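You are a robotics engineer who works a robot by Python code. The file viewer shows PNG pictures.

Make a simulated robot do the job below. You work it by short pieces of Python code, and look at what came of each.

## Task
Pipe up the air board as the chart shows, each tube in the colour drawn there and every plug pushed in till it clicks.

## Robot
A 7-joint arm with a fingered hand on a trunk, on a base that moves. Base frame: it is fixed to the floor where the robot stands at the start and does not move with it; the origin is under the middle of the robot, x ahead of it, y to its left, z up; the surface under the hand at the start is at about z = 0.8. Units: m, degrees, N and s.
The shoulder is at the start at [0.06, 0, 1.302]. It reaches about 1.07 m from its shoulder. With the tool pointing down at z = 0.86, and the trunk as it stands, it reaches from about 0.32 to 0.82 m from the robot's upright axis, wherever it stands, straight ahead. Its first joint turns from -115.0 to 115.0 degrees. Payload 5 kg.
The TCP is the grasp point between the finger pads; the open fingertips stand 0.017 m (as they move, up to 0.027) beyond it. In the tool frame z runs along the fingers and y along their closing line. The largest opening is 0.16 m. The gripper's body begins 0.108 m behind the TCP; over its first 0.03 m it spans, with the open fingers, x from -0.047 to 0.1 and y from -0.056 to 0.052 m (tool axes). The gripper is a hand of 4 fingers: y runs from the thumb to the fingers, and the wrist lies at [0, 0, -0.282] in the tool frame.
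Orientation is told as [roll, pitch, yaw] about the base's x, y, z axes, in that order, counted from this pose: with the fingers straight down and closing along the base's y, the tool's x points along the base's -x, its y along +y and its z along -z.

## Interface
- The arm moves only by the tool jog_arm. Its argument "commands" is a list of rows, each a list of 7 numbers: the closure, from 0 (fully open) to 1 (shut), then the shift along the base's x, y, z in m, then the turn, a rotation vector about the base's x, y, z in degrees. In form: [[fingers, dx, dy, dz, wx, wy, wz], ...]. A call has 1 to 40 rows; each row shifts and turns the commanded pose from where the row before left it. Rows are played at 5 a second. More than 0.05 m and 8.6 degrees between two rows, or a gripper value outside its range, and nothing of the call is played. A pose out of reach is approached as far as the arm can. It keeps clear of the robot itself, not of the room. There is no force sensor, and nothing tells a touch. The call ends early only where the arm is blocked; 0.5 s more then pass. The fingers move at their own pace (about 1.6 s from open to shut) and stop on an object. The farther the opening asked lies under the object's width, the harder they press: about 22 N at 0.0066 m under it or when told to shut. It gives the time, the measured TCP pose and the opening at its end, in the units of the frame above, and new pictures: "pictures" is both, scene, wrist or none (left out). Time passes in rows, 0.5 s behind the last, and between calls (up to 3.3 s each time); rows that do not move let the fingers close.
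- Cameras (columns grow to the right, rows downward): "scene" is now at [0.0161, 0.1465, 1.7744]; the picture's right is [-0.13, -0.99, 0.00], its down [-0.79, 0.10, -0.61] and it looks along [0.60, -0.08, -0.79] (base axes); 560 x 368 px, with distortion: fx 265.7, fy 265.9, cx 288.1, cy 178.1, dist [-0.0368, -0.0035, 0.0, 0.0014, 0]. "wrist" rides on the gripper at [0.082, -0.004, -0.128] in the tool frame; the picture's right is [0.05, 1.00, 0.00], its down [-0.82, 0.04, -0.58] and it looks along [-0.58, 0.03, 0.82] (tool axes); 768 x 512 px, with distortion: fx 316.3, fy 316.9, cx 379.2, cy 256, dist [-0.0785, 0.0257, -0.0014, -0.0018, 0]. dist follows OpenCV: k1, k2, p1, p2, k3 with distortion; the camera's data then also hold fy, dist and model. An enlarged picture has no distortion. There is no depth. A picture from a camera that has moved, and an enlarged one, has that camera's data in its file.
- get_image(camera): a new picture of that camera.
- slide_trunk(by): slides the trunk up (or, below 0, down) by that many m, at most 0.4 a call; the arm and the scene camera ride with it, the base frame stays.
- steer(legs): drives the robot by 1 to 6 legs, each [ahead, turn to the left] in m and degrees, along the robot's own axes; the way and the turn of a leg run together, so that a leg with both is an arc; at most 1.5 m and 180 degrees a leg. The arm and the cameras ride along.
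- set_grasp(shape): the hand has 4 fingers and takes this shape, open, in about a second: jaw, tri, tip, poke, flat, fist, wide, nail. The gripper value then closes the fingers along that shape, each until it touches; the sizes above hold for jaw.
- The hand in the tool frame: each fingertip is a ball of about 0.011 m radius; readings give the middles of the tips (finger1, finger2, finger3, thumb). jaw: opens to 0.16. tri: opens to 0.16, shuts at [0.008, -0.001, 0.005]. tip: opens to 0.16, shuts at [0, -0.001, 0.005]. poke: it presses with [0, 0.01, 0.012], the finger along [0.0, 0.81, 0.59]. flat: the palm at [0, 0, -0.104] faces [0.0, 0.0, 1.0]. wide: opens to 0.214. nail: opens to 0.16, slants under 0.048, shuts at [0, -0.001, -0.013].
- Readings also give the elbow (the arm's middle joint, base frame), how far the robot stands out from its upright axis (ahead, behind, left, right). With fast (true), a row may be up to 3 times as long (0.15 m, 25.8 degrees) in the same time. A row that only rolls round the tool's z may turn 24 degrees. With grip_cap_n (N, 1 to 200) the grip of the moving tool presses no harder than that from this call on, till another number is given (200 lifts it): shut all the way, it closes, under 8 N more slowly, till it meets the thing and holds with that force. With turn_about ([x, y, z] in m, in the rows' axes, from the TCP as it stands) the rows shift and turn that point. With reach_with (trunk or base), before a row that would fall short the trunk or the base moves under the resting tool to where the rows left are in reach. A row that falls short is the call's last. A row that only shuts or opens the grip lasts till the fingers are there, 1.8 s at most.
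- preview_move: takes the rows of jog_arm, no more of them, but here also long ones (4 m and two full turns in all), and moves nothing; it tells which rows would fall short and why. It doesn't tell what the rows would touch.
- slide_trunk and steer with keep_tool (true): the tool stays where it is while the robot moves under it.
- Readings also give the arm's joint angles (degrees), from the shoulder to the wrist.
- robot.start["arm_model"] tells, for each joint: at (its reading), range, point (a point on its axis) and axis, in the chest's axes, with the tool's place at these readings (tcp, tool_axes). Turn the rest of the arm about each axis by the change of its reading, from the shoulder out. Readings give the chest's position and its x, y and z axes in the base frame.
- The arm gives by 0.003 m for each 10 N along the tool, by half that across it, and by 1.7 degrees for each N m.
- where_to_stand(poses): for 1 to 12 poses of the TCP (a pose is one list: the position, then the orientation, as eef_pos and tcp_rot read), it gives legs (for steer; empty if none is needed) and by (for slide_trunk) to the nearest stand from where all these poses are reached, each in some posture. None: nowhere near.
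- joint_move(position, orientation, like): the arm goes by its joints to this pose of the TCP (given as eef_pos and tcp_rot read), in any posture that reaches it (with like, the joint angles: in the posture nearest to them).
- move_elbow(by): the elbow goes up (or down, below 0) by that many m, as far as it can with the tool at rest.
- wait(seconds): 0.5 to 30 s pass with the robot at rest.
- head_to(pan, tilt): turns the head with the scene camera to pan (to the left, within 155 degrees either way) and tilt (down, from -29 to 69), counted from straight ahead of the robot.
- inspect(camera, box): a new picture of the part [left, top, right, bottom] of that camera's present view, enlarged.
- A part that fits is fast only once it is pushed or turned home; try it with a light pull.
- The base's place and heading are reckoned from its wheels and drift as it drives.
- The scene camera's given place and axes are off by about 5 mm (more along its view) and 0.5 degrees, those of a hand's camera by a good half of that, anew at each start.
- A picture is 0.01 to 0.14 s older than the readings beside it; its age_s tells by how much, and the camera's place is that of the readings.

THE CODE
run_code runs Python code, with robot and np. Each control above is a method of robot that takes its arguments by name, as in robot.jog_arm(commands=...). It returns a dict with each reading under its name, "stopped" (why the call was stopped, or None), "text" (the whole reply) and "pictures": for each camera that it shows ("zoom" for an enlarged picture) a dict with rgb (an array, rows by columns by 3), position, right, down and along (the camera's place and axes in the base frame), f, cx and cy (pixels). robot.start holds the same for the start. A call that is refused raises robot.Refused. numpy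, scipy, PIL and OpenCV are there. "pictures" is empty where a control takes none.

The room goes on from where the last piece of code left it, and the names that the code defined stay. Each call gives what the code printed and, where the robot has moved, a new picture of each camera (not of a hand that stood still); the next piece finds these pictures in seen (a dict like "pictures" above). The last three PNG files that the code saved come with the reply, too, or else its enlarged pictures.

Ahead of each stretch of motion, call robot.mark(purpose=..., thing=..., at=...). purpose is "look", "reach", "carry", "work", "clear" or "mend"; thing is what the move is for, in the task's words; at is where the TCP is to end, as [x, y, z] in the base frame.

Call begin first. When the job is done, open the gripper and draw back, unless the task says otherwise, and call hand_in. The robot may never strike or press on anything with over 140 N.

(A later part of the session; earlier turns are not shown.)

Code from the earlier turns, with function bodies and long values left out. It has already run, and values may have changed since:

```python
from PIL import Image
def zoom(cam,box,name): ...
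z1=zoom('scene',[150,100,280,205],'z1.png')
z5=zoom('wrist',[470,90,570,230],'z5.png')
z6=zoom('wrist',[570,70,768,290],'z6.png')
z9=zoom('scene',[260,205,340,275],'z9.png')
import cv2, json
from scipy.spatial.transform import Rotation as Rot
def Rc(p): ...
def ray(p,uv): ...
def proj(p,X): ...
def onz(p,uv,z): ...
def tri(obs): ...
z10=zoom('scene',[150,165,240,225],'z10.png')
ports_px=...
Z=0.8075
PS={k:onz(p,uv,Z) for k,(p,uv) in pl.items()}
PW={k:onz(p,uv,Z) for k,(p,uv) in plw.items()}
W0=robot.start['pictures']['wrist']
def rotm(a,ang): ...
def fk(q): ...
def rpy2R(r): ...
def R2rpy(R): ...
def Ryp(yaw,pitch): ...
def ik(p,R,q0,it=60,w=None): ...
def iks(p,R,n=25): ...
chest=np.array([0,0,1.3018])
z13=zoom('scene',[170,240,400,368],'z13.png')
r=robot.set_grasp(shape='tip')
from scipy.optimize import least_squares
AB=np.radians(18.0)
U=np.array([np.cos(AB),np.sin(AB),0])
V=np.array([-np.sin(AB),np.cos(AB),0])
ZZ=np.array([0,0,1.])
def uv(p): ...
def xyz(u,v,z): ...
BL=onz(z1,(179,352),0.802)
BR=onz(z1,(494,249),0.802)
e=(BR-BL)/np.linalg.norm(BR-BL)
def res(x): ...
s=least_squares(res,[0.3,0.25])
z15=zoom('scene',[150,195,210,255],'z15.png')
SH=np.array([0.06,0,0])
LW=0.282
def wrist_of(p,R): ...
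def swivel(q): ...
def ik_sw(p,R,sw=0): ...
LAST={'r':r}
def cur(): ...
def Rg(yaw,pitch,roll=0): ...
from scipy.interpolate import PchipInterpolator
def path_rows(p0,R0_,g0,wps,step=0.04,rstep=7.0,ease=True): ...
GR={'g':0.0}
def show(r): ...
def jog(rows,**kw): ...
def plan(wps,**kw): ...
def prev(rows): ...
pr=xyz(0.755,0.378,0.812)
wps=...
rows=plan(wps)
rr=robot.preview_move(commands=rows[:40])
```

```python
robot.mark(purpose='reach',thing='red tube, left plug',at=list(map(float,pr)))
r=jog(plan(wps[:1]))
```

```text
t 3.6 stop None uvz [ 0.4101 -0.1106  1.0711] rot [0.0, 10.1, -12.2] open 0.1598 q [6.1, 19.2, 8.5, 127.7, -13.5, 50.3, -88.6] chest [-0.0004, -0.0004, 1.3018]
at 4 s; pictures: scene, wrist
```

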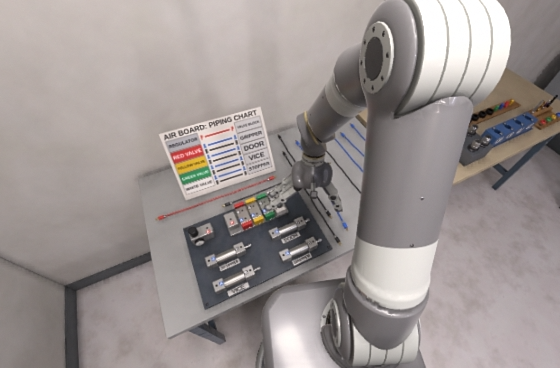

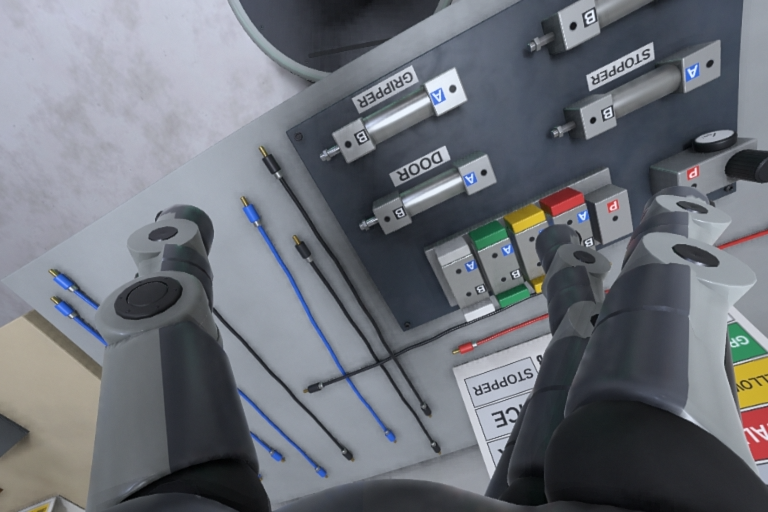

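```python
PORT={}
for k,(p,px) in ports_px.items():
    PORT[k]=onz(p,px,0.85 if k[:4] in('stop','vice','door','grip') else 0.858)+[-0.014,-0.003,0]
def wpic(cam='wrist'):
    return robot.get_image(camera=cam)['pictures'][cam]
def zoom_at(w,X,cam='wrist',mag=6,px=None):
    H,W_=w['rgb'].shape[:2];c=proj(w,X) if px is None else px
    bw,bh=W_/mag,H/mag
    l=int(round(np.clip(c[0]-bw/2,0,W_-bw)));t=int(round(np.clip(c[1]-bh/2,0,H-bh)))
    return robot.inspect(camera=cam,box=[l,t,int(min(W_,l+round(bw))),int(min(H,t+round(bh)))])['pictures']['zoom']
def find_hole(p,X,rad=0.0033,search=0.015,dbg=False):
    g=cv2.cvtColor(p['rgb'],cv2.COLOR_RGB2GRAY).astype(np.float32);g=cv2.GaussianBlur(g,(0,0),1.0)
    c=proj(p,X);dep=(X-p['position'])@p['along'];s=p['f']/dep
    th=np.linspace(0,2*np.pi,40,endpoint=False);ring=proj(p,X+rad*np.c_[np.cos(th),np.sin(th),0*th])-c
    area=cv2.contourArea(ring.astype(np.float32))
    k=int(np.abs(ring).max()*1.7)+2
    m1=np.zeros((2*k+1,2*k+1),np.uint8);m2=m1.copy();m3=m1.copy()
    cv2.fillPoly(m1,[np.round(ring*0.8+k).astype(np.int32)],1);cv2.fillPoly(m2,[np.round(ring*1.6+k).astype(np.int32)],1);cv2.fillPoly(m3,[np.round(ring*1.25+k).astype(np.int32)],1)
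    o=(m2-m3).astype(np.float32);o/=o.sum();i=m1.astype(np.float32)/m1.sum()
    mi=cv2.filter2D(g,-1,i);mo=cv2.filter2D(g,-1,o);so=np.sqrt(np.maximum(cv2.filter2D(g*g,-1,o)-mo*mo,0));si=np.sqrt(np.maximum(cv2.filter2D(g*g,-1,i)-mi*mi,0))
    sc=(mo-mi-so-si)/(mo+10)
    yy,xx=np.mgrid[:g.shape[0],:g.shape[1]];sc[np.hypot(xx-c[0],yy-c[1])>search*s]=-9
    y,x=np.unravel_index(sc.argmax(),sc.shape)
    if sc[y,x]<0.2: return None
    from scipy.ndimage import map_coordinates
    c0=np.array([x,y],float)
    for _ in range(2):
        rr=np.linspace(0.5,1.6,67);pts=[]
        for d in ring:
            v=map_coordinates(g,[c0[1]+rr*d[1],c0[0]+rr*d[0]],order=1,mode='nearest')
            lo=v[:8].mean();hi=v[-12:].mean()
            if hi-lo<12: continue
            j=np.argmax(v>(lo+hi)/2)
            if j==0: continue
            t=rr[j-1]+(rr[j]-rr[j-1])*((lo+hi)/2-v[j-1])/(v[j]-v[j-1]);pts.append(c0+t*d)
        if len(pts)<20: return None
        Q=np.array([onz(p,q,X[2]) for q in pts])[:,:2]
        f=least_squares(lambda a:np.hypot(*(Q-a[:2]).T)-a[2],np.r_[Q.mean(0),rad],loss='soft_l1',f_scale=1e-4,x_scale=1e-3)
        c0=proj(p,np.r_[f.x[:2],X[2]])
    return dict(px=c0,rad=f.x[2],rms=float(np.sqrt(np.mean(f.fun**2))),n=len(pts),score=float(sc[y,x]))
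VIEWS=[]
def survey(names=None,cam='wrist',search=0.015,save='sv.png',fix=None):
    w=wpic(cam);H,W_=w['rgb'].shape[:2];obs={};tiles=[]
    fix=fix or (lambda p:p)
    for k in names or PORT:
        X=PORT[k];wf=fix(w)
        cc=(X-wf['position'])@Rc(wf)
        if cc[2]<0.05 or abs(cc[0]/cc[2])>1.4 or abs(cc[1]/cc[2])>1.0: continue
        c=proj(wf,X)
        if not(8<c[0]<W_-8 and 8<c[1]<H-8): continue
        p=zoom_at(wf,X,cam);pf=fix(p);h=find_hole(pf,X,search=search)
        if h is None or h['rms']>0.00025 or h['n']<34: continue
        obs[k]=np.array([(h['px'][0]-p['cx'])/p['f'],(h['px'][1]-p['cy'])/p['f']])
        print(k,'d',(onz(pf,h['px'],X[2])-X)[:2]*1000,'rad %.2f rms %.2f sc %.2f'%(h['rad']*1e3,h['rms']*1e3,h['score']))
        im=p['rgb'].copy();cv2.drawMarker(im,tuple(int(round(a)) for a in h['px']),(255,0,0),cv2.MARKER_CROSS,9,1)
        t=cv2.getRectSubPix(im,(150,150),tuple(map(float,h['px'])));cv2.putText(t,k,(2,14),0,0.5,(255,255,0),1);tiles.append(t)
    while len(tiles)%6 or not tiles: tiles.append(np.zeros((150,150,3),np.uint8))
    Image.fromarray(np.vstack([np.hstack(tiles[i:i+6]) for i in range(0,len(tiles),6)])).save(save)
    v=dict(cam=cam,pos=np.array(w['position']),R=Rc(w),obs=obs,r=LAST['r'],pic=w);VIEWS.append(v);return v
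v=survey()
vs=survey(cam='scene',search=0.022,save='sv2.png')
```

```text
P d [-0.2723  0.3847] rad 3.53 rms 0.04 sc 0.66
redA d [-1.236  -0.8266] rad 3.45 rms 0.08 sc 0.48
yelA d [-1.2962 -1.6073] rad 3.50 rms 0.04 sc 0.61
grnA d [-1.2865 -2.3617] rad 3.54 rms 0.04 sc 0.61
grnB d [-1.0946 -2.6277] rad 3.49 rms 0.04 sc 0.60
whtA d [-1.9636 -3.5449] rad 3.58 rms 0.04 sc 0.60
whtB d [-1.7967 -3.7034] rad 3.52 rms 0.04 sc 0.62
stopA d [-0.7971  2.838 ] rad 3.55 rms 0.04 sc 0.71
stopB d [-1.5554  0.2149] rad 3.54 rms 0.04 sc 0.78
viceB d [-3.6022  0.2322] rad 3.57 rms 0.04 sc 0.77
doorA d [-2.2828 -2.2224] rad 3.58 rms 0.04 sc 0.72
doorB d [-3.139  -4.0042] rad 3.58 rms 0.05 sc 0.65
gripA d [-3.7856 -1.9672] rad 3.74 rms 0.04 sc 0.59
gripB d [-5.0344 -3.7558] rad 3.62 rms 0.04 sc 0.63
P d [14.7341  2.9631] rad 3.39 rms 0.04 sc 0.52
redA d [14.5635  2.5027] rad 3.34 rms 0.04 sc 0.46
redB d [-21.4396  -9.214 ] rad 3.32 rms 0.04 sc 0.49
yelA d [14.9303  2.9185] rad 3.32 rms 0.04 sc 0.48
yelB d [-21.4871  -9.3044] rad 3.32 rms 0.04 sc 0.51
grnB d [14.971   2.9817] rad 3.27 rms 0.04 sc 0.46
whtB d [14.9164  2.6877] rad 3.30 rms 0.09 sc 0.37
reg d [14.1584  3.321 ] rad 3.38 rms 0.04 sc 0.52
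stopA d [14.6825  2.9211] rad 3.44 rms 0.04 sc 0.59
stopB d [14.7063  2.9947] rad 3.44 rms 0.04 sc 0.57
viceA d [14.5681  3.1114] rad 3.47 rms 0.04 sc 0.64
viceB d [13.769  2.112] rad 3.51 rms 0.04 sc 0.63
doorA d [14.6543  2.7131] rad 3.41 rms 0.05 sc 0.53
doorB d [14.6938  2.7709] rad 3.46 rms 0.03 sc 0.43
gripA d [14.2466  2.5021] rad 3.46 rms 0.03 sc 0.69
gripB d [13.629  2.613] rad 3.42 rms 0.03 sc 0.57
at 4 s; pictures: sv.png, sv2.png
```

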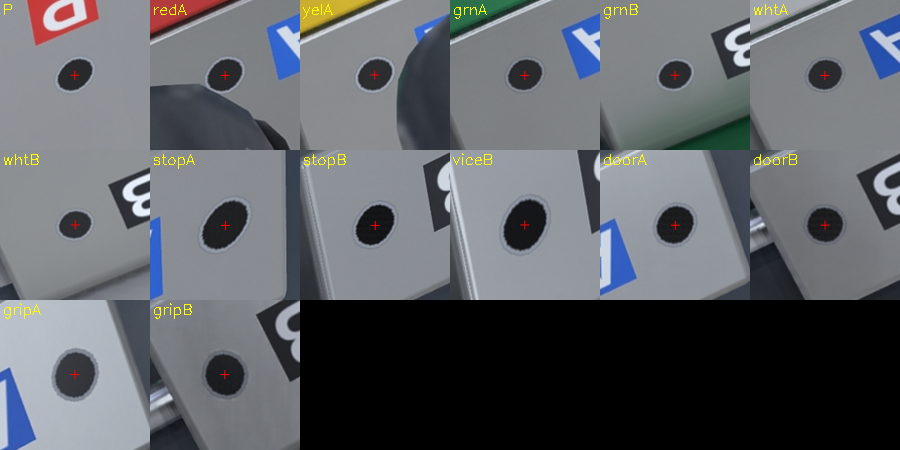

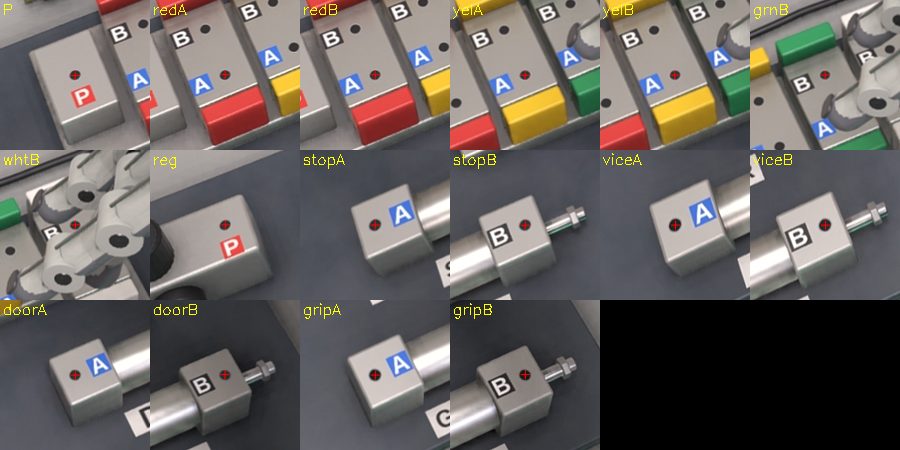

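```python
for k in('redB','yelB'): vs['obs'].pop(k)
r=jog(plan(wps[1:2]))
v=survey()
```

```text
t 5.7 stop None uvz [0.5302 0.1197 1.0299] rot [0.0, 25.8, -40.0] open 0.1598 q [-11.0, 40.0, 13.4, 104.5, 2.8, 58.6, -57.0] chest [-0.0007, -0.0005, 1.3023]
P d [ 0.056  -4.7007] rad 3.62 rms 0.05 sc 0.72
redA d [-0.8059 -5.9044] rad 3.62 rms 0.05 sc 0.66
redB d [ 0.1085 -6.009 ] rad 3.69 rms 0.05 sc 0.55
yelA d [-0.8042 -6.5266] rad 3.55 rms 0.05 sc 0.74
yelB d [-0.1575 -6.9823] rad 3.55 rms 0.05 sc 0.66
grnA d [-0.6745 -7.1372] rad 3.52 rms 0.05 sc 0.70
grnB d [-0.208  -7.3619] rad 3.56 rms 0.05 sc 0.65
whtA d [-1.1762 -8.1923] rad 3.53 rms 0.04 sc 0.68
whtB d [-0.8923 -8.3129] rad 3.57 rms 0.04 sc 0.63
reg d [-0.3225 -2.4723] rad 3.60 rms 0.04 sc 0.74
stopA d [-0.2471 -1.6586] rad 3.64 rms 0.04 sc 0.71
viceA d [-1.9045 -0.8625] rad 3.62 rms 0.04 sc 0.72
doorA d [-1.3203 -5.7043] rad 3.61 rms 0.05 sc 0.71
at 6 s; pictures: scene, wrist, sv.png
```

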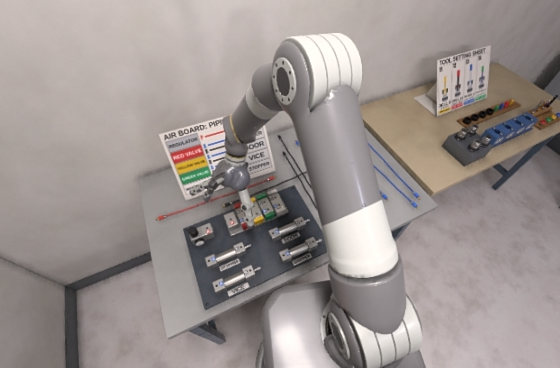

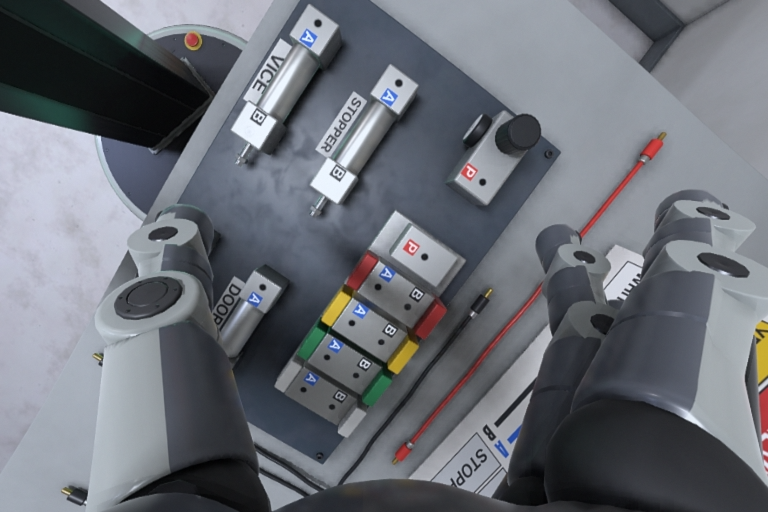

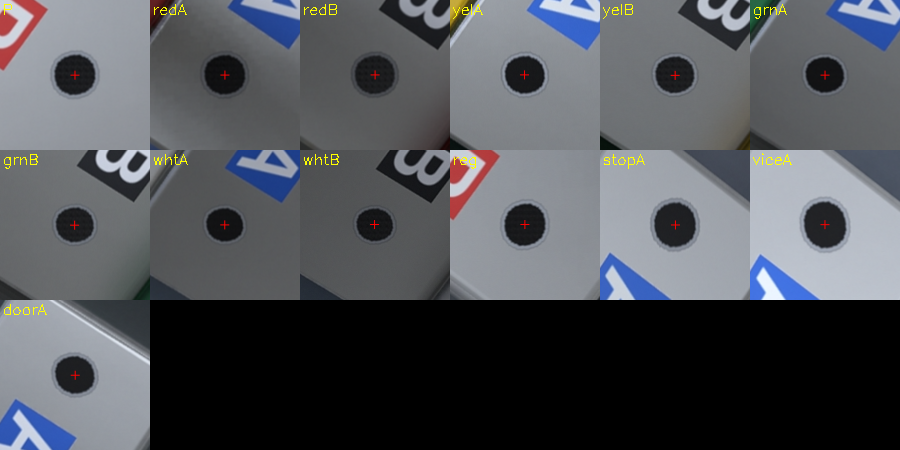

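```python
def nrm(p,px): return np.array([(px[0]-p['cx'])/p['f'],(px[1]-p['cy'])/p['f']])
o={}
for k,px in dict(gripB=(416,154),gripA=(657,96),doorA=(596,256),redA=(678,371),redB=(655,415),yelA=(599,385),P=(753,380)).items():
    X=onz(z6,px,PORT[k][2]);h=find_hole(z6,X,search=0.004)
    if h: o[k]=nrm(z6,h['px'])
print(o.keys())
VIEWS.insert(0,dict(cam='wrist',pos=z6['position'],R=Rc(z6),obs=o,r=robot.start,pic=W0))
r=jog(plan([(xyz(0.70,0.31,0.96),Rg(-66,44,4),0.6)]))
v=survey()
```

```text
dict_keys(['gripB', 'gripA', 'doorA', 'redA', 'redB', 'yelA', 'P'])
t 7.8 stop None uvz [0.6993 0.31   0.9589] rot [5.5, 43.8, -62.2] open 0.072 q [-17.0, 67.7, 21.0, 72.1, 23.3, 51.2, -41.9] chest [-0.0003, -0.0002, 1.3023]
stopA d [-0.5201 -4.0463] rad 3.64 rms 0.04 sc 0.70
stopB d [-1.0998 -5.2115] rad 3.56 rms 0.25 sc 0.36
at 8 s; pictures: scene, wrist, sv.png
```

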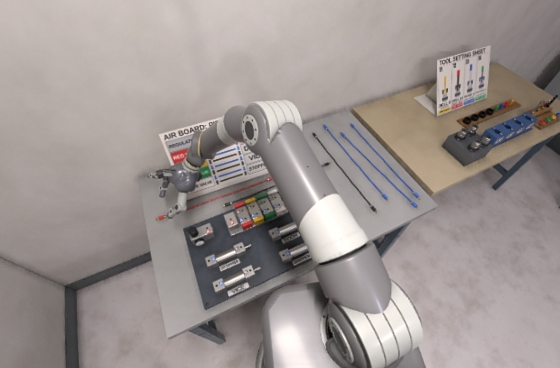

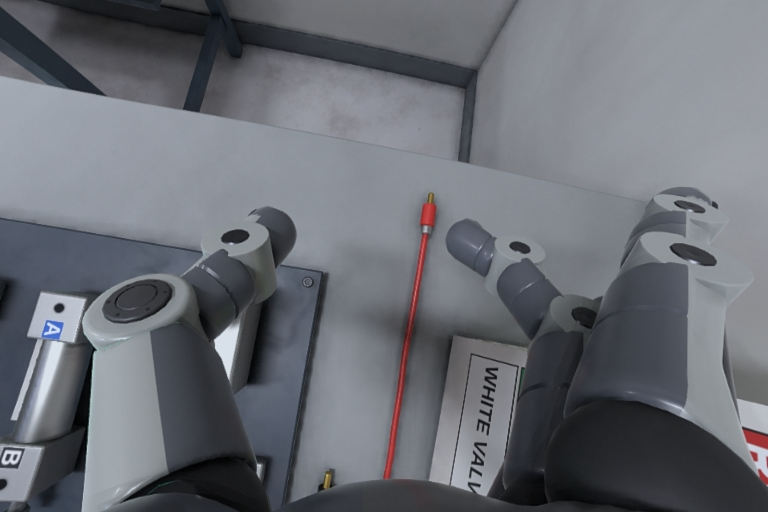

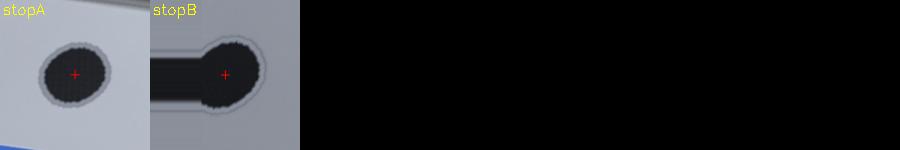

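```python
v['obs'].pop('stopB')
NAMES=list(PORT)
GRP={k:(0 if k[:4] in('stop','vice','door','grip') else 1 if k=='P' else 2 if k=='reg' else 3) for k in NAMES}
CAL={'wrist':np.zeros(6),'scene':np.zeros(6)}
def corr(pos,R,c): return pos+R@c[:3],R@Rot.from_rotvec(c[3:]).as_matrix()
def bundle(views=None,sp=0.0004,sr=0.08,verbose=True):
    views=[v for v in (views or VIEWS) if v['obs']]
    n=len(NAMES);x0=np.r_[CAL['wrist'],CAL['scene'],[np.mean([PORT[k][2] for k in NAMES if GRP[k]==g]) for g in range(4)],np.array([PORT[k][:2] for k in NAMES]).ravel(),np.zeros(6*len(views))]
    def un(x):
        P={k:np.r_[x[16+2*i:18+2*i],x[12+GRP[k]]] for i,k in enumerate(NAMES)};return P,x[16+2*n:].reshape(-1,6)
    def f(x):
        P,D=un(x);out=[x[:3]/0.003,x[3:6]/np.radians(0.3),x[6:9]/0.006,x[9:12]/np.radians(0.5)]
        for v,d in zip(views,D):
            pos,R=corr(v['pos'],v['R'],x[:6] if v['cam']=='wrist' else x[6:12]);pos,R=corr(pos,R,d)
            c=(np.array([P[k] for k in v['obs']])-pos)@R
            out+=[((c[:,:2]/c[:,2:]-np.array(list(v['obs'].values())))/0.0003).ravel(),d[:3]/sp,d[3:]/np.radians(sr)]
        return np.concatenate(out)
    s=least_squares(f,x0,x_scale=1e-3,loss='soft_l1',f_scale=2.5);P,D=un(s.x)
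    sd=np.sqrt(np.diag(np.linalg.inv(s.jac.T@s.jac)))
    CAL['wrist']=s.x[:6];CAL['scene']=s.x[6:12];PORT.update(P)
    if verbose:
        print('cost',2*s.cost,'n',len(s.fun)-len(s.x))
        print('wrist',s.x[:3]*1e3,np.degrees(s.x[3:6]),'sd',sd[:3]*1e3,np.degrees(sd[3:6]));print('scene',s.x[6:9]*1e3,np.degrees(s.x[9:12]))
        print('z',s.x[12:16],sd[12:16]*1e3,'xy sd',sd[16:18]*1e3)
        for v,d in zip(views,D): print(v['cam'],len(v['obs']),d[:3]*1e3,np.degrees(d[3:]))
    return s
def fixer(cam):
    def fx(p):
        q=dict(p);pos,R=corr(np.array(p['position']),Rc(p),CAL[cam]);q.update(position=pos,right=R[:,0],down=R[:,1],along=R[:,2]);return q
    return fx
fw=fixer('wrist');fs=fixer('scene')
s=bundle()
for k in NAMES: print(k,uv(PORT[k]))
w=wpic();zp=zoom_at(w,None,px=(428,215));Image.fromarray(zp['rgb']).save('zp.png')
print(LAST['r']['fingertips'])
```

```text
cost 13.788942756627588 n 58
wrist [0.5896 1.172  0.9771] [-0.285  -0.1534  0.0944] sd [1.8556 1.7838 2.2825] [0.0888 0.085  0.1165]
scene [ 1.4248 -0.546  -7.9693] [-0.5083  0.5272  0.399 ]
z [0.8544 0.8644 0.865  0.8644] [2.5987 2.5888 2.79   2.5795] xy sd [1.4798 1.8183]
wrist 7 [-0.0166  0.0244 -0.1892] [-0.0081  0.0385  0.0419]
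wrist 14 [-0.0095  0.0542  0.3667] [-0.0491 -0.0369 -0.0594]
scene 14 [ 0.0066 -0.0022 -0.0313] [-0.0121  0.0125  0.0097]
wrist 13 [ 0.176  -0.1286  0.0172] [0.0541 0.0367 0.0308]
wrist 1 [-0.138   0.0697 -0.1604] [-0.0154 -0.0498 -0.0079]
P [0.5924 0.1162 0.8644]
redA [0.5709 0.0636 0.8644]
redB [0.6088 0.0632 0.8644]
yelA [0.5705 0.0158 0.8644]
yelB [0.6083 0.0153 0.8644]
grnA [ 0.57   -0.0321  0.8644]
grnB [ 0.6078 -0.0324  0.8644]
whtA [ 0.5695 -0.0799  0.8644]
whtB [ 0.6074 -0.0803  0.8644]
reg [0.5961 0.2097 0.865 ]
stopA [0.4741 0.2408 0.8544]
stopB [0.4729 0.1194 0.8544]
viceA [0.3796 0.2417 0.8544]
viceB [0.3782 0.1203 0.8544]
doorA [ 0.4716 -0.0081  0.8544]
doorB [ 0.4703 -0.1296  0.8544]
gripA [ 0.3769 -0.0071  0.8544]
gripB [ 0.3757 -0.1287  0.8544]
[[0.0296, 0.1219, -0.0118], [0.0, 0.0424, 0.0078], [-0.0305, 0.122, -0.0123], [0.0, -0.0519, 0.0052]]
at 8 s; pictures: zp.png
```

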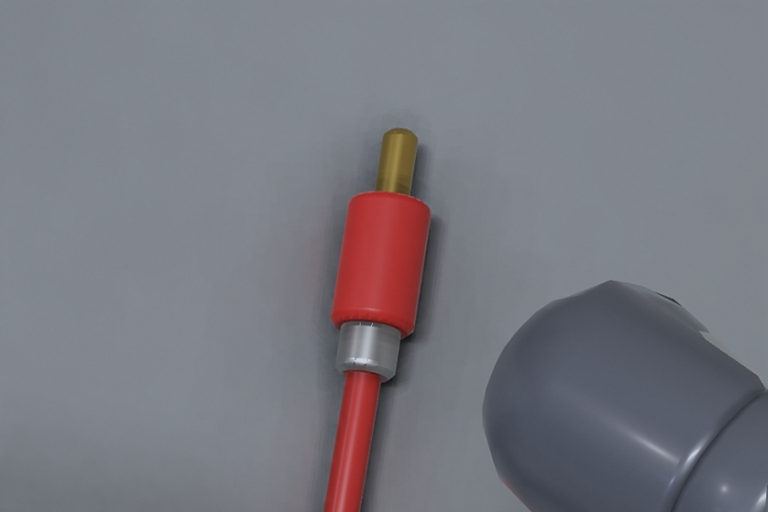

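```python
a,e1=tri([(fw(zp),(382,263)),(fs(z15),(165,139))]);b,e2=tri([(fw(zp),(400,131)),(fs(z15),(130,151))]);c,e3=tri([(fw(zp),(368,348)),(fs(z15),(187,131))])
print(uv(a),e1,uv(b),e2,uv(c),e3)
q=fw(zp);dep=(a-q['position'])@q['along'];print(dep,'mm/px',dep/q['f']*1e3,'body',82*dep/q['f'],'pin',36*dep/q['f'],'collar',60*dep/q['f'],'tube',35*dep/q['f'])
print(uv(tri([(fw(z5),(446,148)),(fs(z9),(477,182))])[0]),uv(tri([(fw(z5),(294,284)),(fs(z9),(515,106))])[0]))
print(uv(tri([(fw(VIEWS[3]['pic']),(652,149)),(fw(zp),(382,263))])[0]))
zf=zoom('wrist',[180,170,600,400],'zf.png')
```

```text
[0.7546 0.3731 0.8127] [0.0004, 0.0004] [0.7547 0.3956 0.814 ] [0.0003, 0.0003] [0.7538 0.3583 0.8134] [0.0005, 0.0005]
0.3102866489676393 mm/px 0.16602635184741787 body 0.013614160851488267 pin 0.005976948666507044 collar 0.009961581110845073 tube 0.005810922314659626
[ 0.354  -0.2291  0.8128] [ 0.3942 -0.2893  0.8122]
[0.7539 0.3717 0.8157]
at 8 s; pictures: zf.png
```

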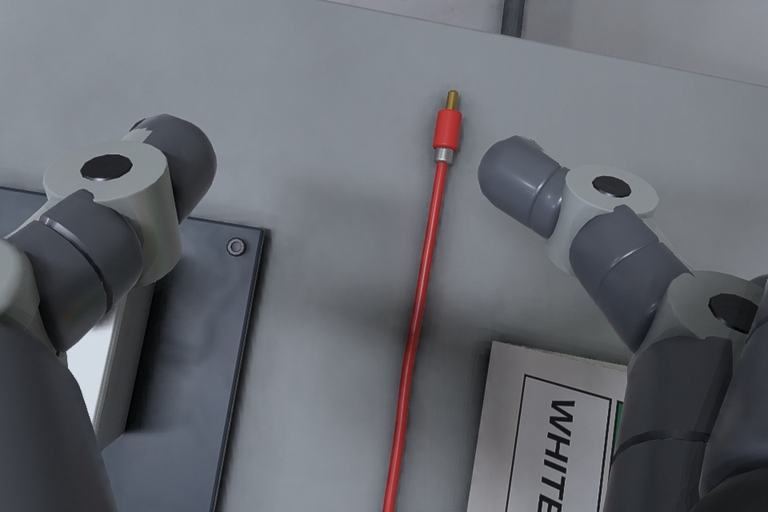

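```python
def tips(r=None):
    r=r or LAST['r'];return np.array(r['eef_pos'])+np.array(r['fingertips'])@rpy2R(r['tcp_rot']).T
def draw_ball(im,q,X,rad=0.011,col=(0,255,0)):
    d=X-q['position'];L=np.linalg.norm(d);d/=L;a=np.cross(d,[0,0,1.01]);a/=np.linalg.norm(a);b=np.cross(d,a)
    th=np.linspace(0,2*np.pi,40);rr=rad/np.sqrt(1-(rad/L)**2)
    P=proj(q,X+rr*(np.outer(np.cos(th),a)+np.outer(np.sin(th),b)));cv2.polylines(im,[np.round(P*8).astype(np.int32)],True,col,1,cv2.LINE_AA,3)
T=tips();ims=[]
for i in (3,1):
    p=zoom_at(fw(w),T[i]);im=p['rgb'].copy();draw_ball(im,fw(p),T[i]);ims.append(im[:,130:640])
Image.fromarray(np.hstack(ims)).save('tips.png')
```

```text
at 8 s; pictures: tips.png
```

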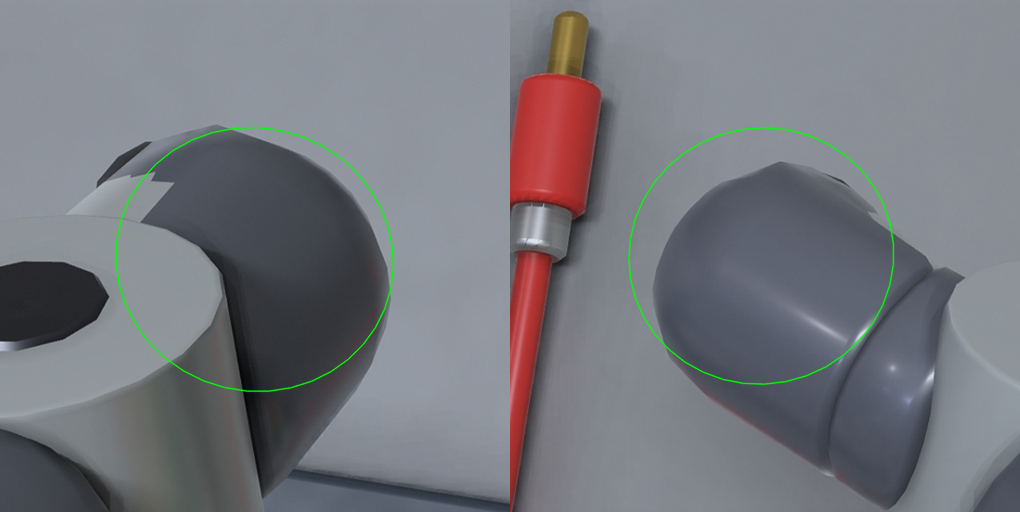

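```python
G=np.array([0,-0.001,0.0055])
def tcp_for(X,R,g=None): return np.array(X)-R@(G if g is None else g)
Rp=Rg(-73,50,5.5);Xg=xyz(0.7545,0.370,0.819)
r=jog(plan([(tcp_for(Xg+[0,0,0.07],Rp),Rp,0.8),(tcp_for(Xg+[0,0,0.025],Rp),Rp,0.85)]))
print(r['fingertips'],[uv(t) for t in tips()])
w=wpic();zq=zoom_at(fw(w),a,mag=4);Image.fromarray(zq['rgb']).save('zp.png')
```

```text
t 9.5 stop None uvz [0.7561 0.3659 0.8489] rot [8.6, 49.7, -66.4] open 0.0271 q [-22.4, 90.6, 23.7, 45.2, 26.4, 50.4, -41.7] chest [-0.0005, -0.0003, 1.3023]
[[0.0302, 0.1247, -0.0137], [0.0001, 0.0214, 0.0055], [-0.0299, 0.1186, -0.0107], [0.0004, -0.0273, 0.0039]] [array([0.8772, 0.3727, 0.8928]), array([0.7778, 0.3698, 0.8475]), array([0.8752, 0.3364, 0.8444]), array([0.7292, 0.3696, 0.8441])]
at 9 s; pictures: scene, wrist, zp.png
```

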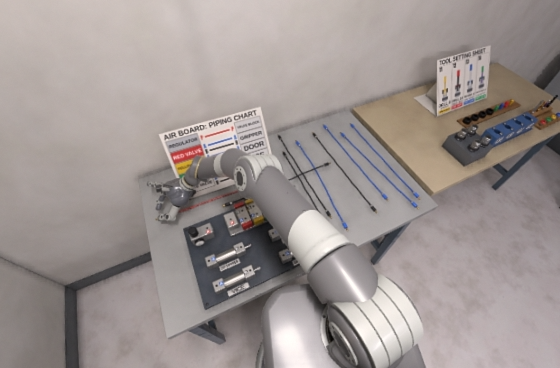

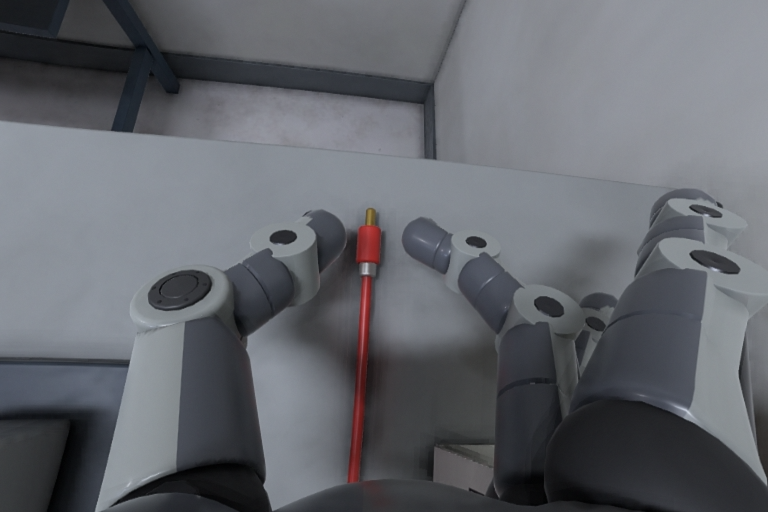

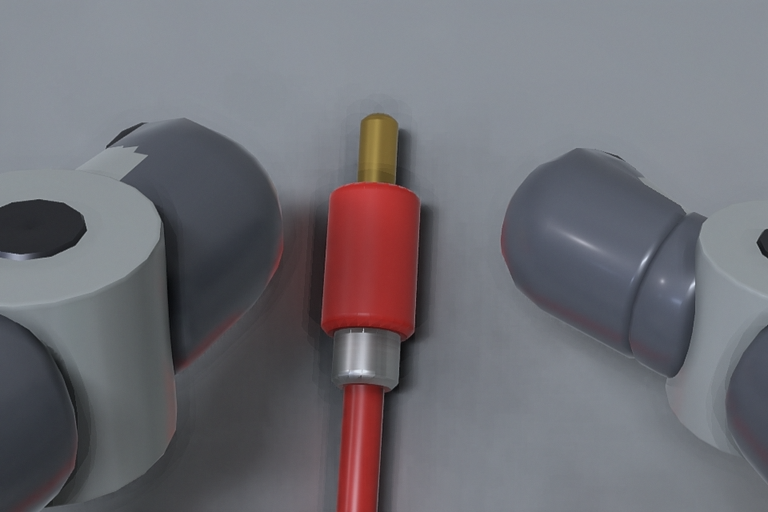

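```python
from scipy.ndimage import map_coordinates
from scipy.spatial import ConvexHull
DIM=dict(rp=0.003,Lp=0.012,cp=0.0016,rb=0.007,Lb=0.022,cb=0.001,rc=0.005,Lc=0.008)
def prof(D):
    a=np.linspace(0,np.pi/2,4)
    pin=[(0,D['rp'])]+[(D['Lp']-D['cp']+D['cp']*np.sin(t),D['rp']-D['cp']+D['cp']*np.cos(t)) for t in a]
    body=[(-D['cb']+D['cb']*np.sin(t),D['rb']-D['cb']+D['cb']*np.cos(t)) for t in a]+[(-D['Lb']+D['cb']-D['cb']*np.sin(t),D['rb']-D['cb']+D['cb']*np.cos(t)) for t in a]
    col=[(-D['Lb'],D['rc']),(-D['Lb']-D['Lc']+0.001,D['rc']),(-D['Lb']-D['Lc'],D['rc']-0.001)]
    return [pin,body,col]
def sil(q,B,d,D=None):
    D=D or DIM
    e1=np.cross(d,q['along']);e1/=np.linalg.norm(e1);e2=np.cross(d,e1);th=np.linspace(0,2*np.pi,48,endpoint=False)
    C=np.outer(np.cos(th),e1)+np.outer(np.sin(th),e2);out=[]
    for part in prof(D):
        P=proj(q,np.vstack([B+s*d+r_*C for s,r_ in part]));out.append(P[ConvexHull(P).vertices])
    return out
def sdist(H,pts):
    E=np.roll(H,-1,0)-H;N=np.c_[E[:,1],-E[:,0]];N/=np.linalg.norm(N,axis=1)[:,None]+1e-12
    return ((pts[:,None,:]-H[None])*N[None]).sum(2).max(1)
def samples(H,step):
    E=np.roll(H,-1,0)-H;L=np.linalg.norm(E,axis=1);c=np.r_[0,np.cumsum(L)];s=np.arange(0,c[-1],step)
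    i=np.searchsorted(c,s,side='right')-1;P=H[i]+E[i]*((s-c[i])/L[i])[:,None];return P,np.c_[E[i,1],-E[i,0]]/L[i][:,None]
def edges(q,B,d,rng_,D=None,balls=(),parts=(0,1,2)):
    Hs=sil(q,B,d,D);sc=q['f']/((B-q['position'])@q['along'])
    if '_lab' not in q: q['_lab']=cv2.GaussianBlur(cv2.cvtColor(q['rgb'].astype(np.float32)/255,cv2.COLOR_RGB2Lab),(0,0),1.0)*np.array([1,1.5,1.5],np.float32)
    L=q['_lab'];out=[];t=np.arange(-rng_*sc,rng_*sc+.1,0.5)
    for j in parts:
        P,N=samples(Hs[j],sc*0.0005);ok=np.ones(len(P),bool)
        for k in range(3):
            if k!=j: ok&=sdist(Hs[k],P)>sc*0.0004
        if j==2: ok&=sdist(ConvexPoly(q,B,d,D),P)>sc*0.0005
        for X,rad in balls:
            ok&=np.linalg.norm(P-proj(q,X),axis=1)>rad*q['f']/((X-q['position'])@q['along'])
        ok&=(P[:,0]>12)&(P[:,1]>12)&(P[:,0]<L.shape[1]-12)&(P[:,1]<L.shape[0]-12)
        pts=[]
        for p_,n_ in zip(P[ok],N[ok]):
            v=np.array([map_coordinates(L[...,c],[p_[1]+t*n_[1],p_[0]+t*n_[0]],order=1,mode='nearest') for c in range(3)])
            g=np.linalg.norm(np.gradient(v,axis=1),axis=0);i=g.argmax()
            if 0<i<len(t)-1 and g[i]>0.9:
                de=0.5*(g[i-1]-g[i+1])/(g[i-1]-2*g[i]+g[i+1]);pts.append(p_+(t[i]+0.5*de)*n_)
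        out.append((j,np.array(pts).reshape(-1,2)))
    return out
def ConvexPoly(q,B,d,D=None):
    D=D or DIM;e1=np.cross(d,q['along']);e1/=np.linalg.norm(e1);e2=np.cross(d,e1);th=np.linspace(0,2*np.pi,16,endpoint=False)
    C=np.outer(np.cos(th),e1)+np.outer(np.sin(th),e2);P=proj(q,np.vstack([B+s*d+0.0033*C for s in(-D['Lb']-D['Lc'],-D['Lb']-D['Lc']-0.01)]));return P[ConvexHull(P).vertices]
def fit_plug(qs,B,d,free=(),balls=(),rngs=(0.0015,0.0008,0.0004,0.0003),prior=None,parts=(0,1,2),quiet=False):
    D=dict(DIM);B=np.array(B,float);d=np.array(d,float)/np.linalg.norm(d)
    for rg in rngs:
        E=[edges(q,B,d,rg,D,balls,parts) for q in qs]
        e1=np.cross(d,qs[0]['along']);e1/=np.linalg.norm(e1);e2=np.cross(d,e1)
        def un(x):
            dd=d+x[3]*50*e1+x[4]*50*e2;DD=dict(D);DD.update({k:D[k]+x[5+i] for i,k in enumerate(free)});return B+x[:3],dd/np.linalg.norm(dd),DD
        def f(x):
            b,dd,DD=un(x);o=[]
            for q,e in zip(qs,E):
                Hs=sil(q,b,dd,DD);o+=[sdist(Hs[j],p_) for j,p_ in e if len(p_)]
            if prior: o.append(prior(b,dd))
            o.append(x[:5]/0.004)
            return np.concatenate(o)
        s=least_squares(lambda y:f((y-1)*1e-3),np.ones(5+len(free)),loss='cauchy',f_scale=1.0,diff_step=1e-3)
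        B,d,D=un((s.x-1)*1e-3)
    if not quiet: print('plug fit n',[[len(p_) for j,p_ in e] for e in E],'med res %.2f'%np.median(np.abs(s.fun)),'inl %.2f'%np.mean(np.abs(s.fun)<1.5))
    return B,d,D,E
def draw_plug(q,B,d,D=None,E=None,im=None):
    im=q['rgb'].copy() if im is None else im
    for H in sil(q,B,d,D): cv2.polylines(im,[np.round(H*8).astype(np.int32)],True,(0,255,0),1,cv2.LINE_AA,3)
    for j,p_ in (E or []):
        for x in p_: cv2.circle(im,(int(round(x[0])),int(round(x[1]))),1,(255,255,0),-1)
    return im
q1,q2=fw(zp),fw(zq)
B0,_=tri([(q1,(391,200)),(q2,(375,194))]);T0,_=tri([(q1,(400,131)),(q2,(379,118))]);print(uv(B0),uv(T0))
Bp,dp,D,E=fit_plug([q1,q2],B0,(T0-B0)*[1,1,0],free=list(DIM),prior=lambda b,d:np.array([d[2]*50]))
print(uv(Bp),uv(dp),{k:round(v*1e3,2) for k,v in D.items()})
Image.fromarray(np.hstack([draw_plug(q,Bp,dp,D,e)[80:440,250:520] for q,e in zip((q1,q2),E)])).resize((1080,720)).save('fit.png')
print('chart corner',uv(onz(fw(zf),(492,341),0.807)),uv(onz(fw(w),(434,444),0.807)))
```

```text
[0.7522 0.3792 0.8241] [0.7528 0.392  0.8214]
plug fit n [[49, 85, 18], [35, 100, 23]] med res 0.19 inl 1.00
[0.7523 0.3789 0.8231] [ 0.0318  0.9995 -0.0022] {'rp': np.float64(2.74), 'Lp': np.float64(12.78), 'cp': np.float64(1.59), 'rb': np.float64(6.55), 'Lb': np.float64(20.36), 'cb': np.float64(1.06), 'rc': np.float64(4.71), 'Lc': np.float64(7.62)}
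chart corner [0.7941 0.2609 0.807 ] [0.7926 0.2613 0.807 ]
at 9 s; pictures: fit.png
```

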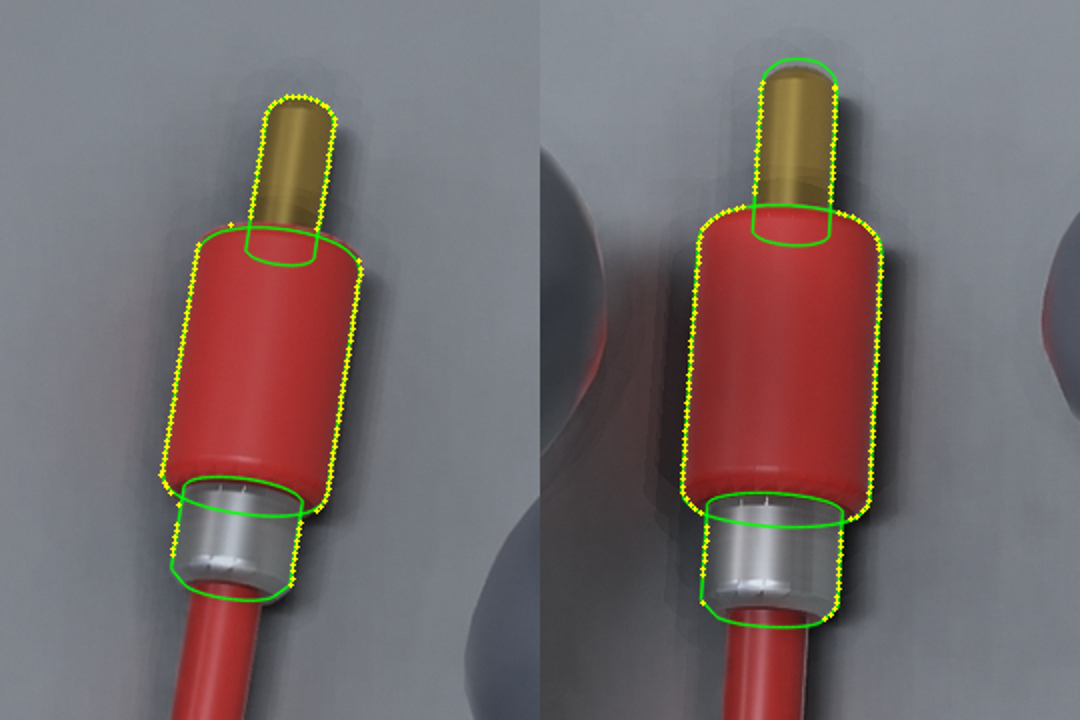

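```python
q3=fs(z15)
fr=[k for k in DIM if k!='rb']
for q in (q1,q2):
    o,dd=ray(q,proj(q,B0));Bi=o+dd*(0.8127-o[2])/dd[2]
    B_,d_,D_,E_=fit_plug([q],Bi,dp,free=fr,prior=lambda b,d:np.array([d[2]*50]))
    print(uv(B_),uv(d_),{k:round(float(v)*1e3,2) for k,v in D_.items()})
    print('with scene',uv(tri([(q,proj(q,B_-0.011*d_)),(q3,(165,139))])[0]),q['f'])
zs=zoom_at(fs(wpic('scene')),B_,cam='scene');Image.fromarray(draw_plug(fs(zs),B_,d_)).save('fit2.png')
Image.fromarray(draw_plug(q2,B_,d_,D_,E_)).save('fit.png')
```

```text
plug fit n [[51, 108, 24]] med res 0.11 inl 1.00
[0.7565 0.3858 0.8046] [ 0.0317  0.9995 -0.0022] {'rp': 2.94, 'Lp': 13.22, 'cp': 1.57, 'rb': 7.0, 'Lb': 22.15, 'cb': 1.02, 'rc': 5.09, 'Lc': 8.35}
with scene [0.7544 0.3728 0.8128] 1868.9
plug fit n [[49, 106, 25]] med res 0.11 inl 1.00
[0.7535 0.3834 0.8107] [ 0.0315  0.9995 -0.0022] {'rp': 2.93, 'Lp': 12.88, 'cp': 1.64, 'rb': 7.0, 'Lb': 22.07, 'cb': 1.41, 'rc': 5.0, 'Lc': 8.07}
with scene [0.7528 0.372  0.8151] 1251.8
Traceback (most recent call last):
  File "code21", line 10, in <module>
    Image.fromarray(draw_plug(q2,B_,d_,D_,E_)).save('fit.png')
                    ~~~~~~~~~^^^^^^^^^^^^^^^^
  File "code20", line 68, in draw_plug
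    for j,p_ in (E or []):
        ^^^^
ValueError: too many values to unpack (expected 2)
at 9 s; pictures: fit2.png
```

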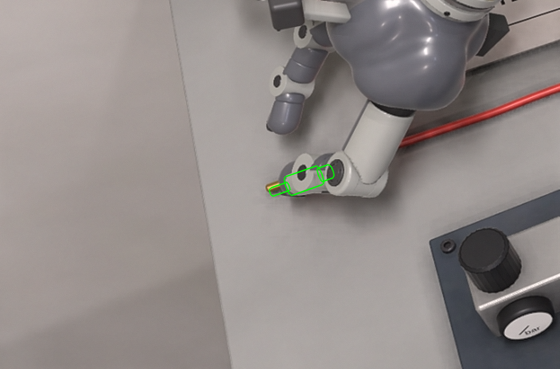

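```python
DIM.update(rp=0.00293,Lp=0.0129,cp=0.0016,rb=0.007,Lb=0.022,cb=0.0013,rc=0.005,Lc=0.008)
Rp=Rg(-73.8,50,5.5);Xg=xyz(0.7537,0.3685,0.8185)
tgt=tcp_for(Xg,Rp)
r=jog(plan([(tgt,Rp,0.86)],step=0.012));print('err',(np.array(r['eef_pos'])-tgt)*1e3)
print(r['fingertips'],[uv(t) for t in tips()])
w=wpic();zr=zoom_at(fw(w),a,mag=6);q=fw(zr)
B_,d_,D_,E_=fit_plug([q],xyz(0.7535,0.3828,0.8125),dp,prior=lambda b,d:np.array([d[2]*50]));print(uv(B_),uv(d_))
Image.fromarray(draw_plug(q,B_,d_,D_,E_[0])).save('fit.png')
zs=zoom_at(fs(wpic('scene')),B_,cam='scene',mag=5);Image.fromarray(zs['rgb']).save('fit2.png')
```

```text
t 10.6 stop None uvz [0.7534 0.3646 0.8224] rot [8.6, 49.9, -67.2] open 0.0227 q [-22.5, 94.2, 24.3, 42.3, 26.8, 49.8, -42.7] chest [-0.0003, -0.0001, 1.3022]
err [-0.8445  0.0923  0.2851]
[[0.0302, 0.1254, -0.015], [0.0001, 0.0214, 0.0055], [-0.0303, 0.1238, -0.0152], [0.0003, -0.0235, 0.0037]] [array([0.8753, 0.3686, 0.8671]), array([0.7752, 0.3682, 0.821 ]), array([0.8769, 0.3297, 0.8208]), array([0.7304, 0.3684, 0.818 ])]
plug fit n [[47, 106, 30]] med res 0.20 inl 1.00
[0.7532 0.3835 0.8089] [0.0326 0.9995 0.0018]
at 11 s; pictures: scene, wrist, fit.png, fit2.png
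```

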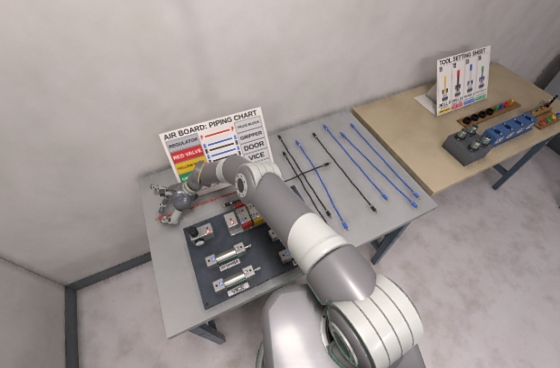

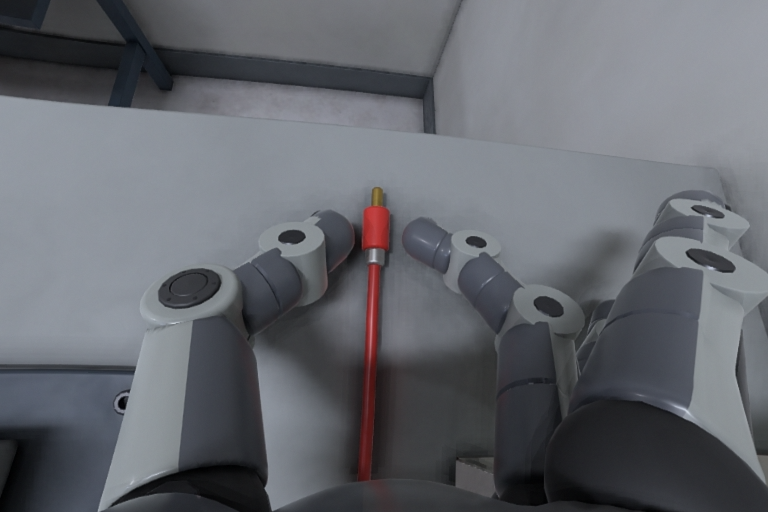

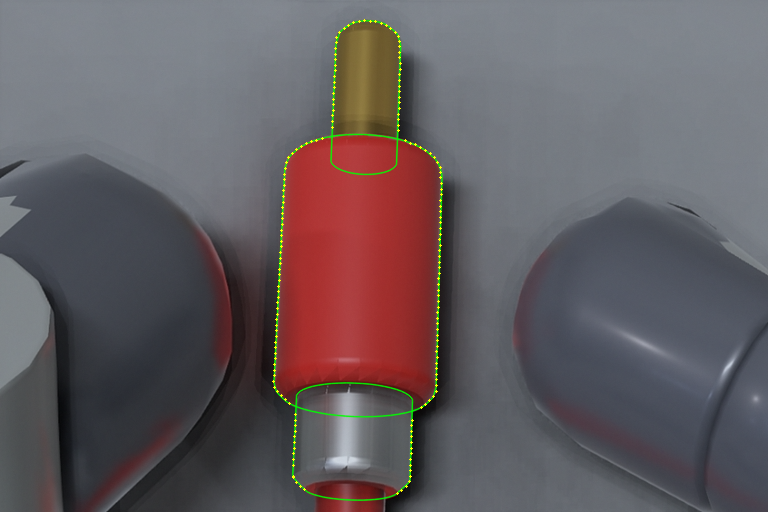

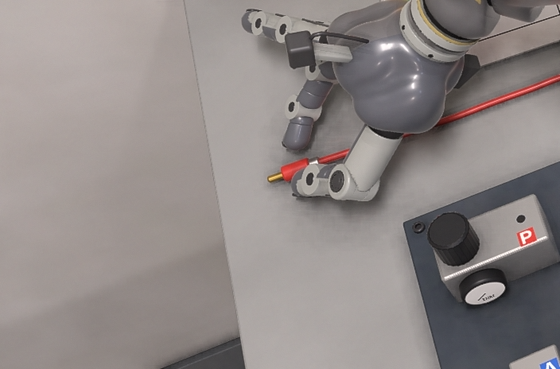

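```python
z0=tips()[3][2]
for i in range(3):
    r=jog([[0.86,0,0,-0.002,0,0,0]]);T=tips();print(r['fingertips'],T[:,2])
    if T[3][2]-(z0-0.002*(i+1))>0.0009: break
```

```text
t 11.0 stop None uvz [0.7545 0.3652 0.8197] rot [8.7, 49.9, -67.2] open 0.0227 q [-22.5, 94.4, 24.3, 42.1, 26.8, 49.9, -42.7] chest [-0.0004, -0.0001, 1.3022]
[[0.0302, 0.1254, -0.015], [0.0001, 0.0214, 0.0055], [-0.0303, 0.1238, -0.0152], [0.0003, -0.0235, 0.0037]] [0.8646 0.8184 0.8183 0.8153]
t 11.5 stop None uvz [0.753  0.3643 0.8196] rot [8.6, 50.2, -67.2] open 0.0232 q [-22.5, 94.6, 24.4, 42.0, 26.9, 49.9, -42.8] chest [0.0001, -0.0001, 1.3027]
[[0.0302, 0.1254, -0.015], [0.0001, 0.0214, 0.0055], [-0.0303, 0.1238, -0.0152], [-0.0005, -0.0231, 0.0041]] [0.8643 0.8182 0.8178 0.8144]
t 11.9 stop None uvz [0.7535 0.3643 0.8195] rot [8.4, 50.4, -67.4] open 0.0235 q [-22.6, 94.9, 24.3, 41.3, 26.7, 50.4, -42.7] chest [-0.0002, -0.0004, 1.3026]
[[0.0302, 0.1254, -0.015], [0.0001, 0.0214, 0.0055], [-0.0303, 0.1238, -0.0152], [0.0006, -0.0244, 0.0039]] [0.8639 0.8181 0.8173 0.8152]
at 12 s; pictures: scene, wrist
```

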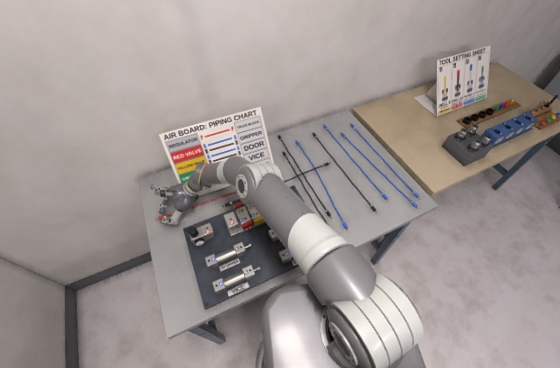

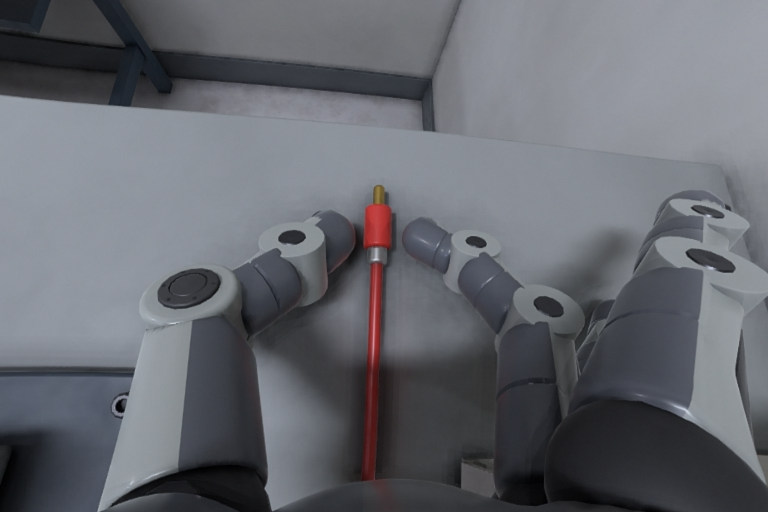

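```python
ZT=0.804
r=jog([[0.86,0,0,0.003,0,0,0],[1,0,0,0,0,0,0],[1,0,0,0,0,0,0]]);print(r['fingertips'],tips()[:,2])
def toT(X,r=None):
    r=r or LAST['r'];return rpy2R(r['tcp_rot']).T@(X-np.array(r['eef_pos']))
def look_held(Bc,dc,save='fit.png',mag=6,parts=(0,1),rngs=(0.002,0.001,0.0005,0.0003),quiet=False):
    """Bc,dc: guess in the (corrected) camera frame. returns camera-frame fit"""
    w=fw(wpic());Rw=Rc(w);B=w['position']+Rw@Bc;d=Rw@dc
    q=fw(zoom_at(w,B-0.003*d,mag=mag));T=tips()
    B,d,D,E=fit_plug([q],B,d,balls=[(T[1],0.0112),(T[3],0.0118)],parts=parts,rngs=rngs,quiet=quiet)
    if save: Image.fromarray(draw_plug(q,B,d,D,E[0])).save(save)
    Rq=Rc(q);return (B-q['position'])@Rq,d@Rq,B,d,q
w=fw(wpic());Bc=(xyz(0.7533,0.383,0.811)-w['position'])@Rc(w);dc=d_@Rc(w)
Bc,dc,B,d,q=look_held(Bc,dc);print(Bc,dc,uv(B),uv(d),toT(B),rpy2R(r['tcp_rot']).T@d)
robot.mark(purpose='carry',thing='red tube',at=list(map(float,PORT['P']+[0,0,0.02])))
r=jog([[1,0,0,0.006,0,0,0],[1,0,0,0.012,0,0,0],[1,0,0,0.02,0,0,0],[1,0,0,0.02,0,0,0]]);print(r['fingertips'])
Bc,dc,B,d,q=look_held(Bc,dc,save='fit2.png');print(Bc,dc,uv(B),uv(d),toT(B),rpy2R(r['tcp_rot']).T@d)
zs=zoom('scene',[135,160,285,260],'fit3.png')
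```

```text
t 14.0 stop None uvz [0.7533 0.366  0.8219] rot [9.0, 50.2, -67.0] open 0.0032 q [-22.4, 94.3, 24.6, 42.6, 27.1, 49.4, -43.1] chest [0.0001, -0.0, 1.3026]
[[0.0301, 0.1048, -0.0003], [-0.0005, 0.0095, 0.0052], [-0.0307, 0.1083, -0.0016], [-0.0004, -0.0123, 0.0031]] [0.8557 0.8192 0.8102 0.8184]
plug fit n [[18, 6]] med res 0.20 inl 0.93
[-0.0005 -0.0254  0.1656] [-0.2087 -0.9666 -0.1491] [0.7548 0.3846 0.8128] [-0.2589  0.8962  0.3603] [ 0.0048 -0.      0.0202] [ 0.8627 -0.2515  0.4387]
t 15.5 stop None uvz [0.7546 0.3651 0.8759] rot [8.7, 50.0, -67.2] open 0.0005 q [-21.5, 85.5, 22.8, 52.0, 30.5, 48.0, -42.7] chest [-0.0003, 0.0005, 1.3017]
[[0.0305, 0.094, 0.0048], [0.0008, 0.0063, 0.0035], [-0.0302, 0.0949, 0.0048], [0.0005, -0.0078, 0.0017]]
plug fit n [[0, 0]] med res 0.00 inl 1.00
[-0.0005 -0.0254  0.1655] [-0.2087 -0.9665 -0.149 ] [0.7545 0.3856 0.8652] [-0.2566  0.8984  0.3564] [ 0.0049 -0.0018  0.0226] [ 0.8623 -0.25    0.4404]
at 15 s; pictures: scene, wrist, fit.png, fit2.png, fit3.png
```

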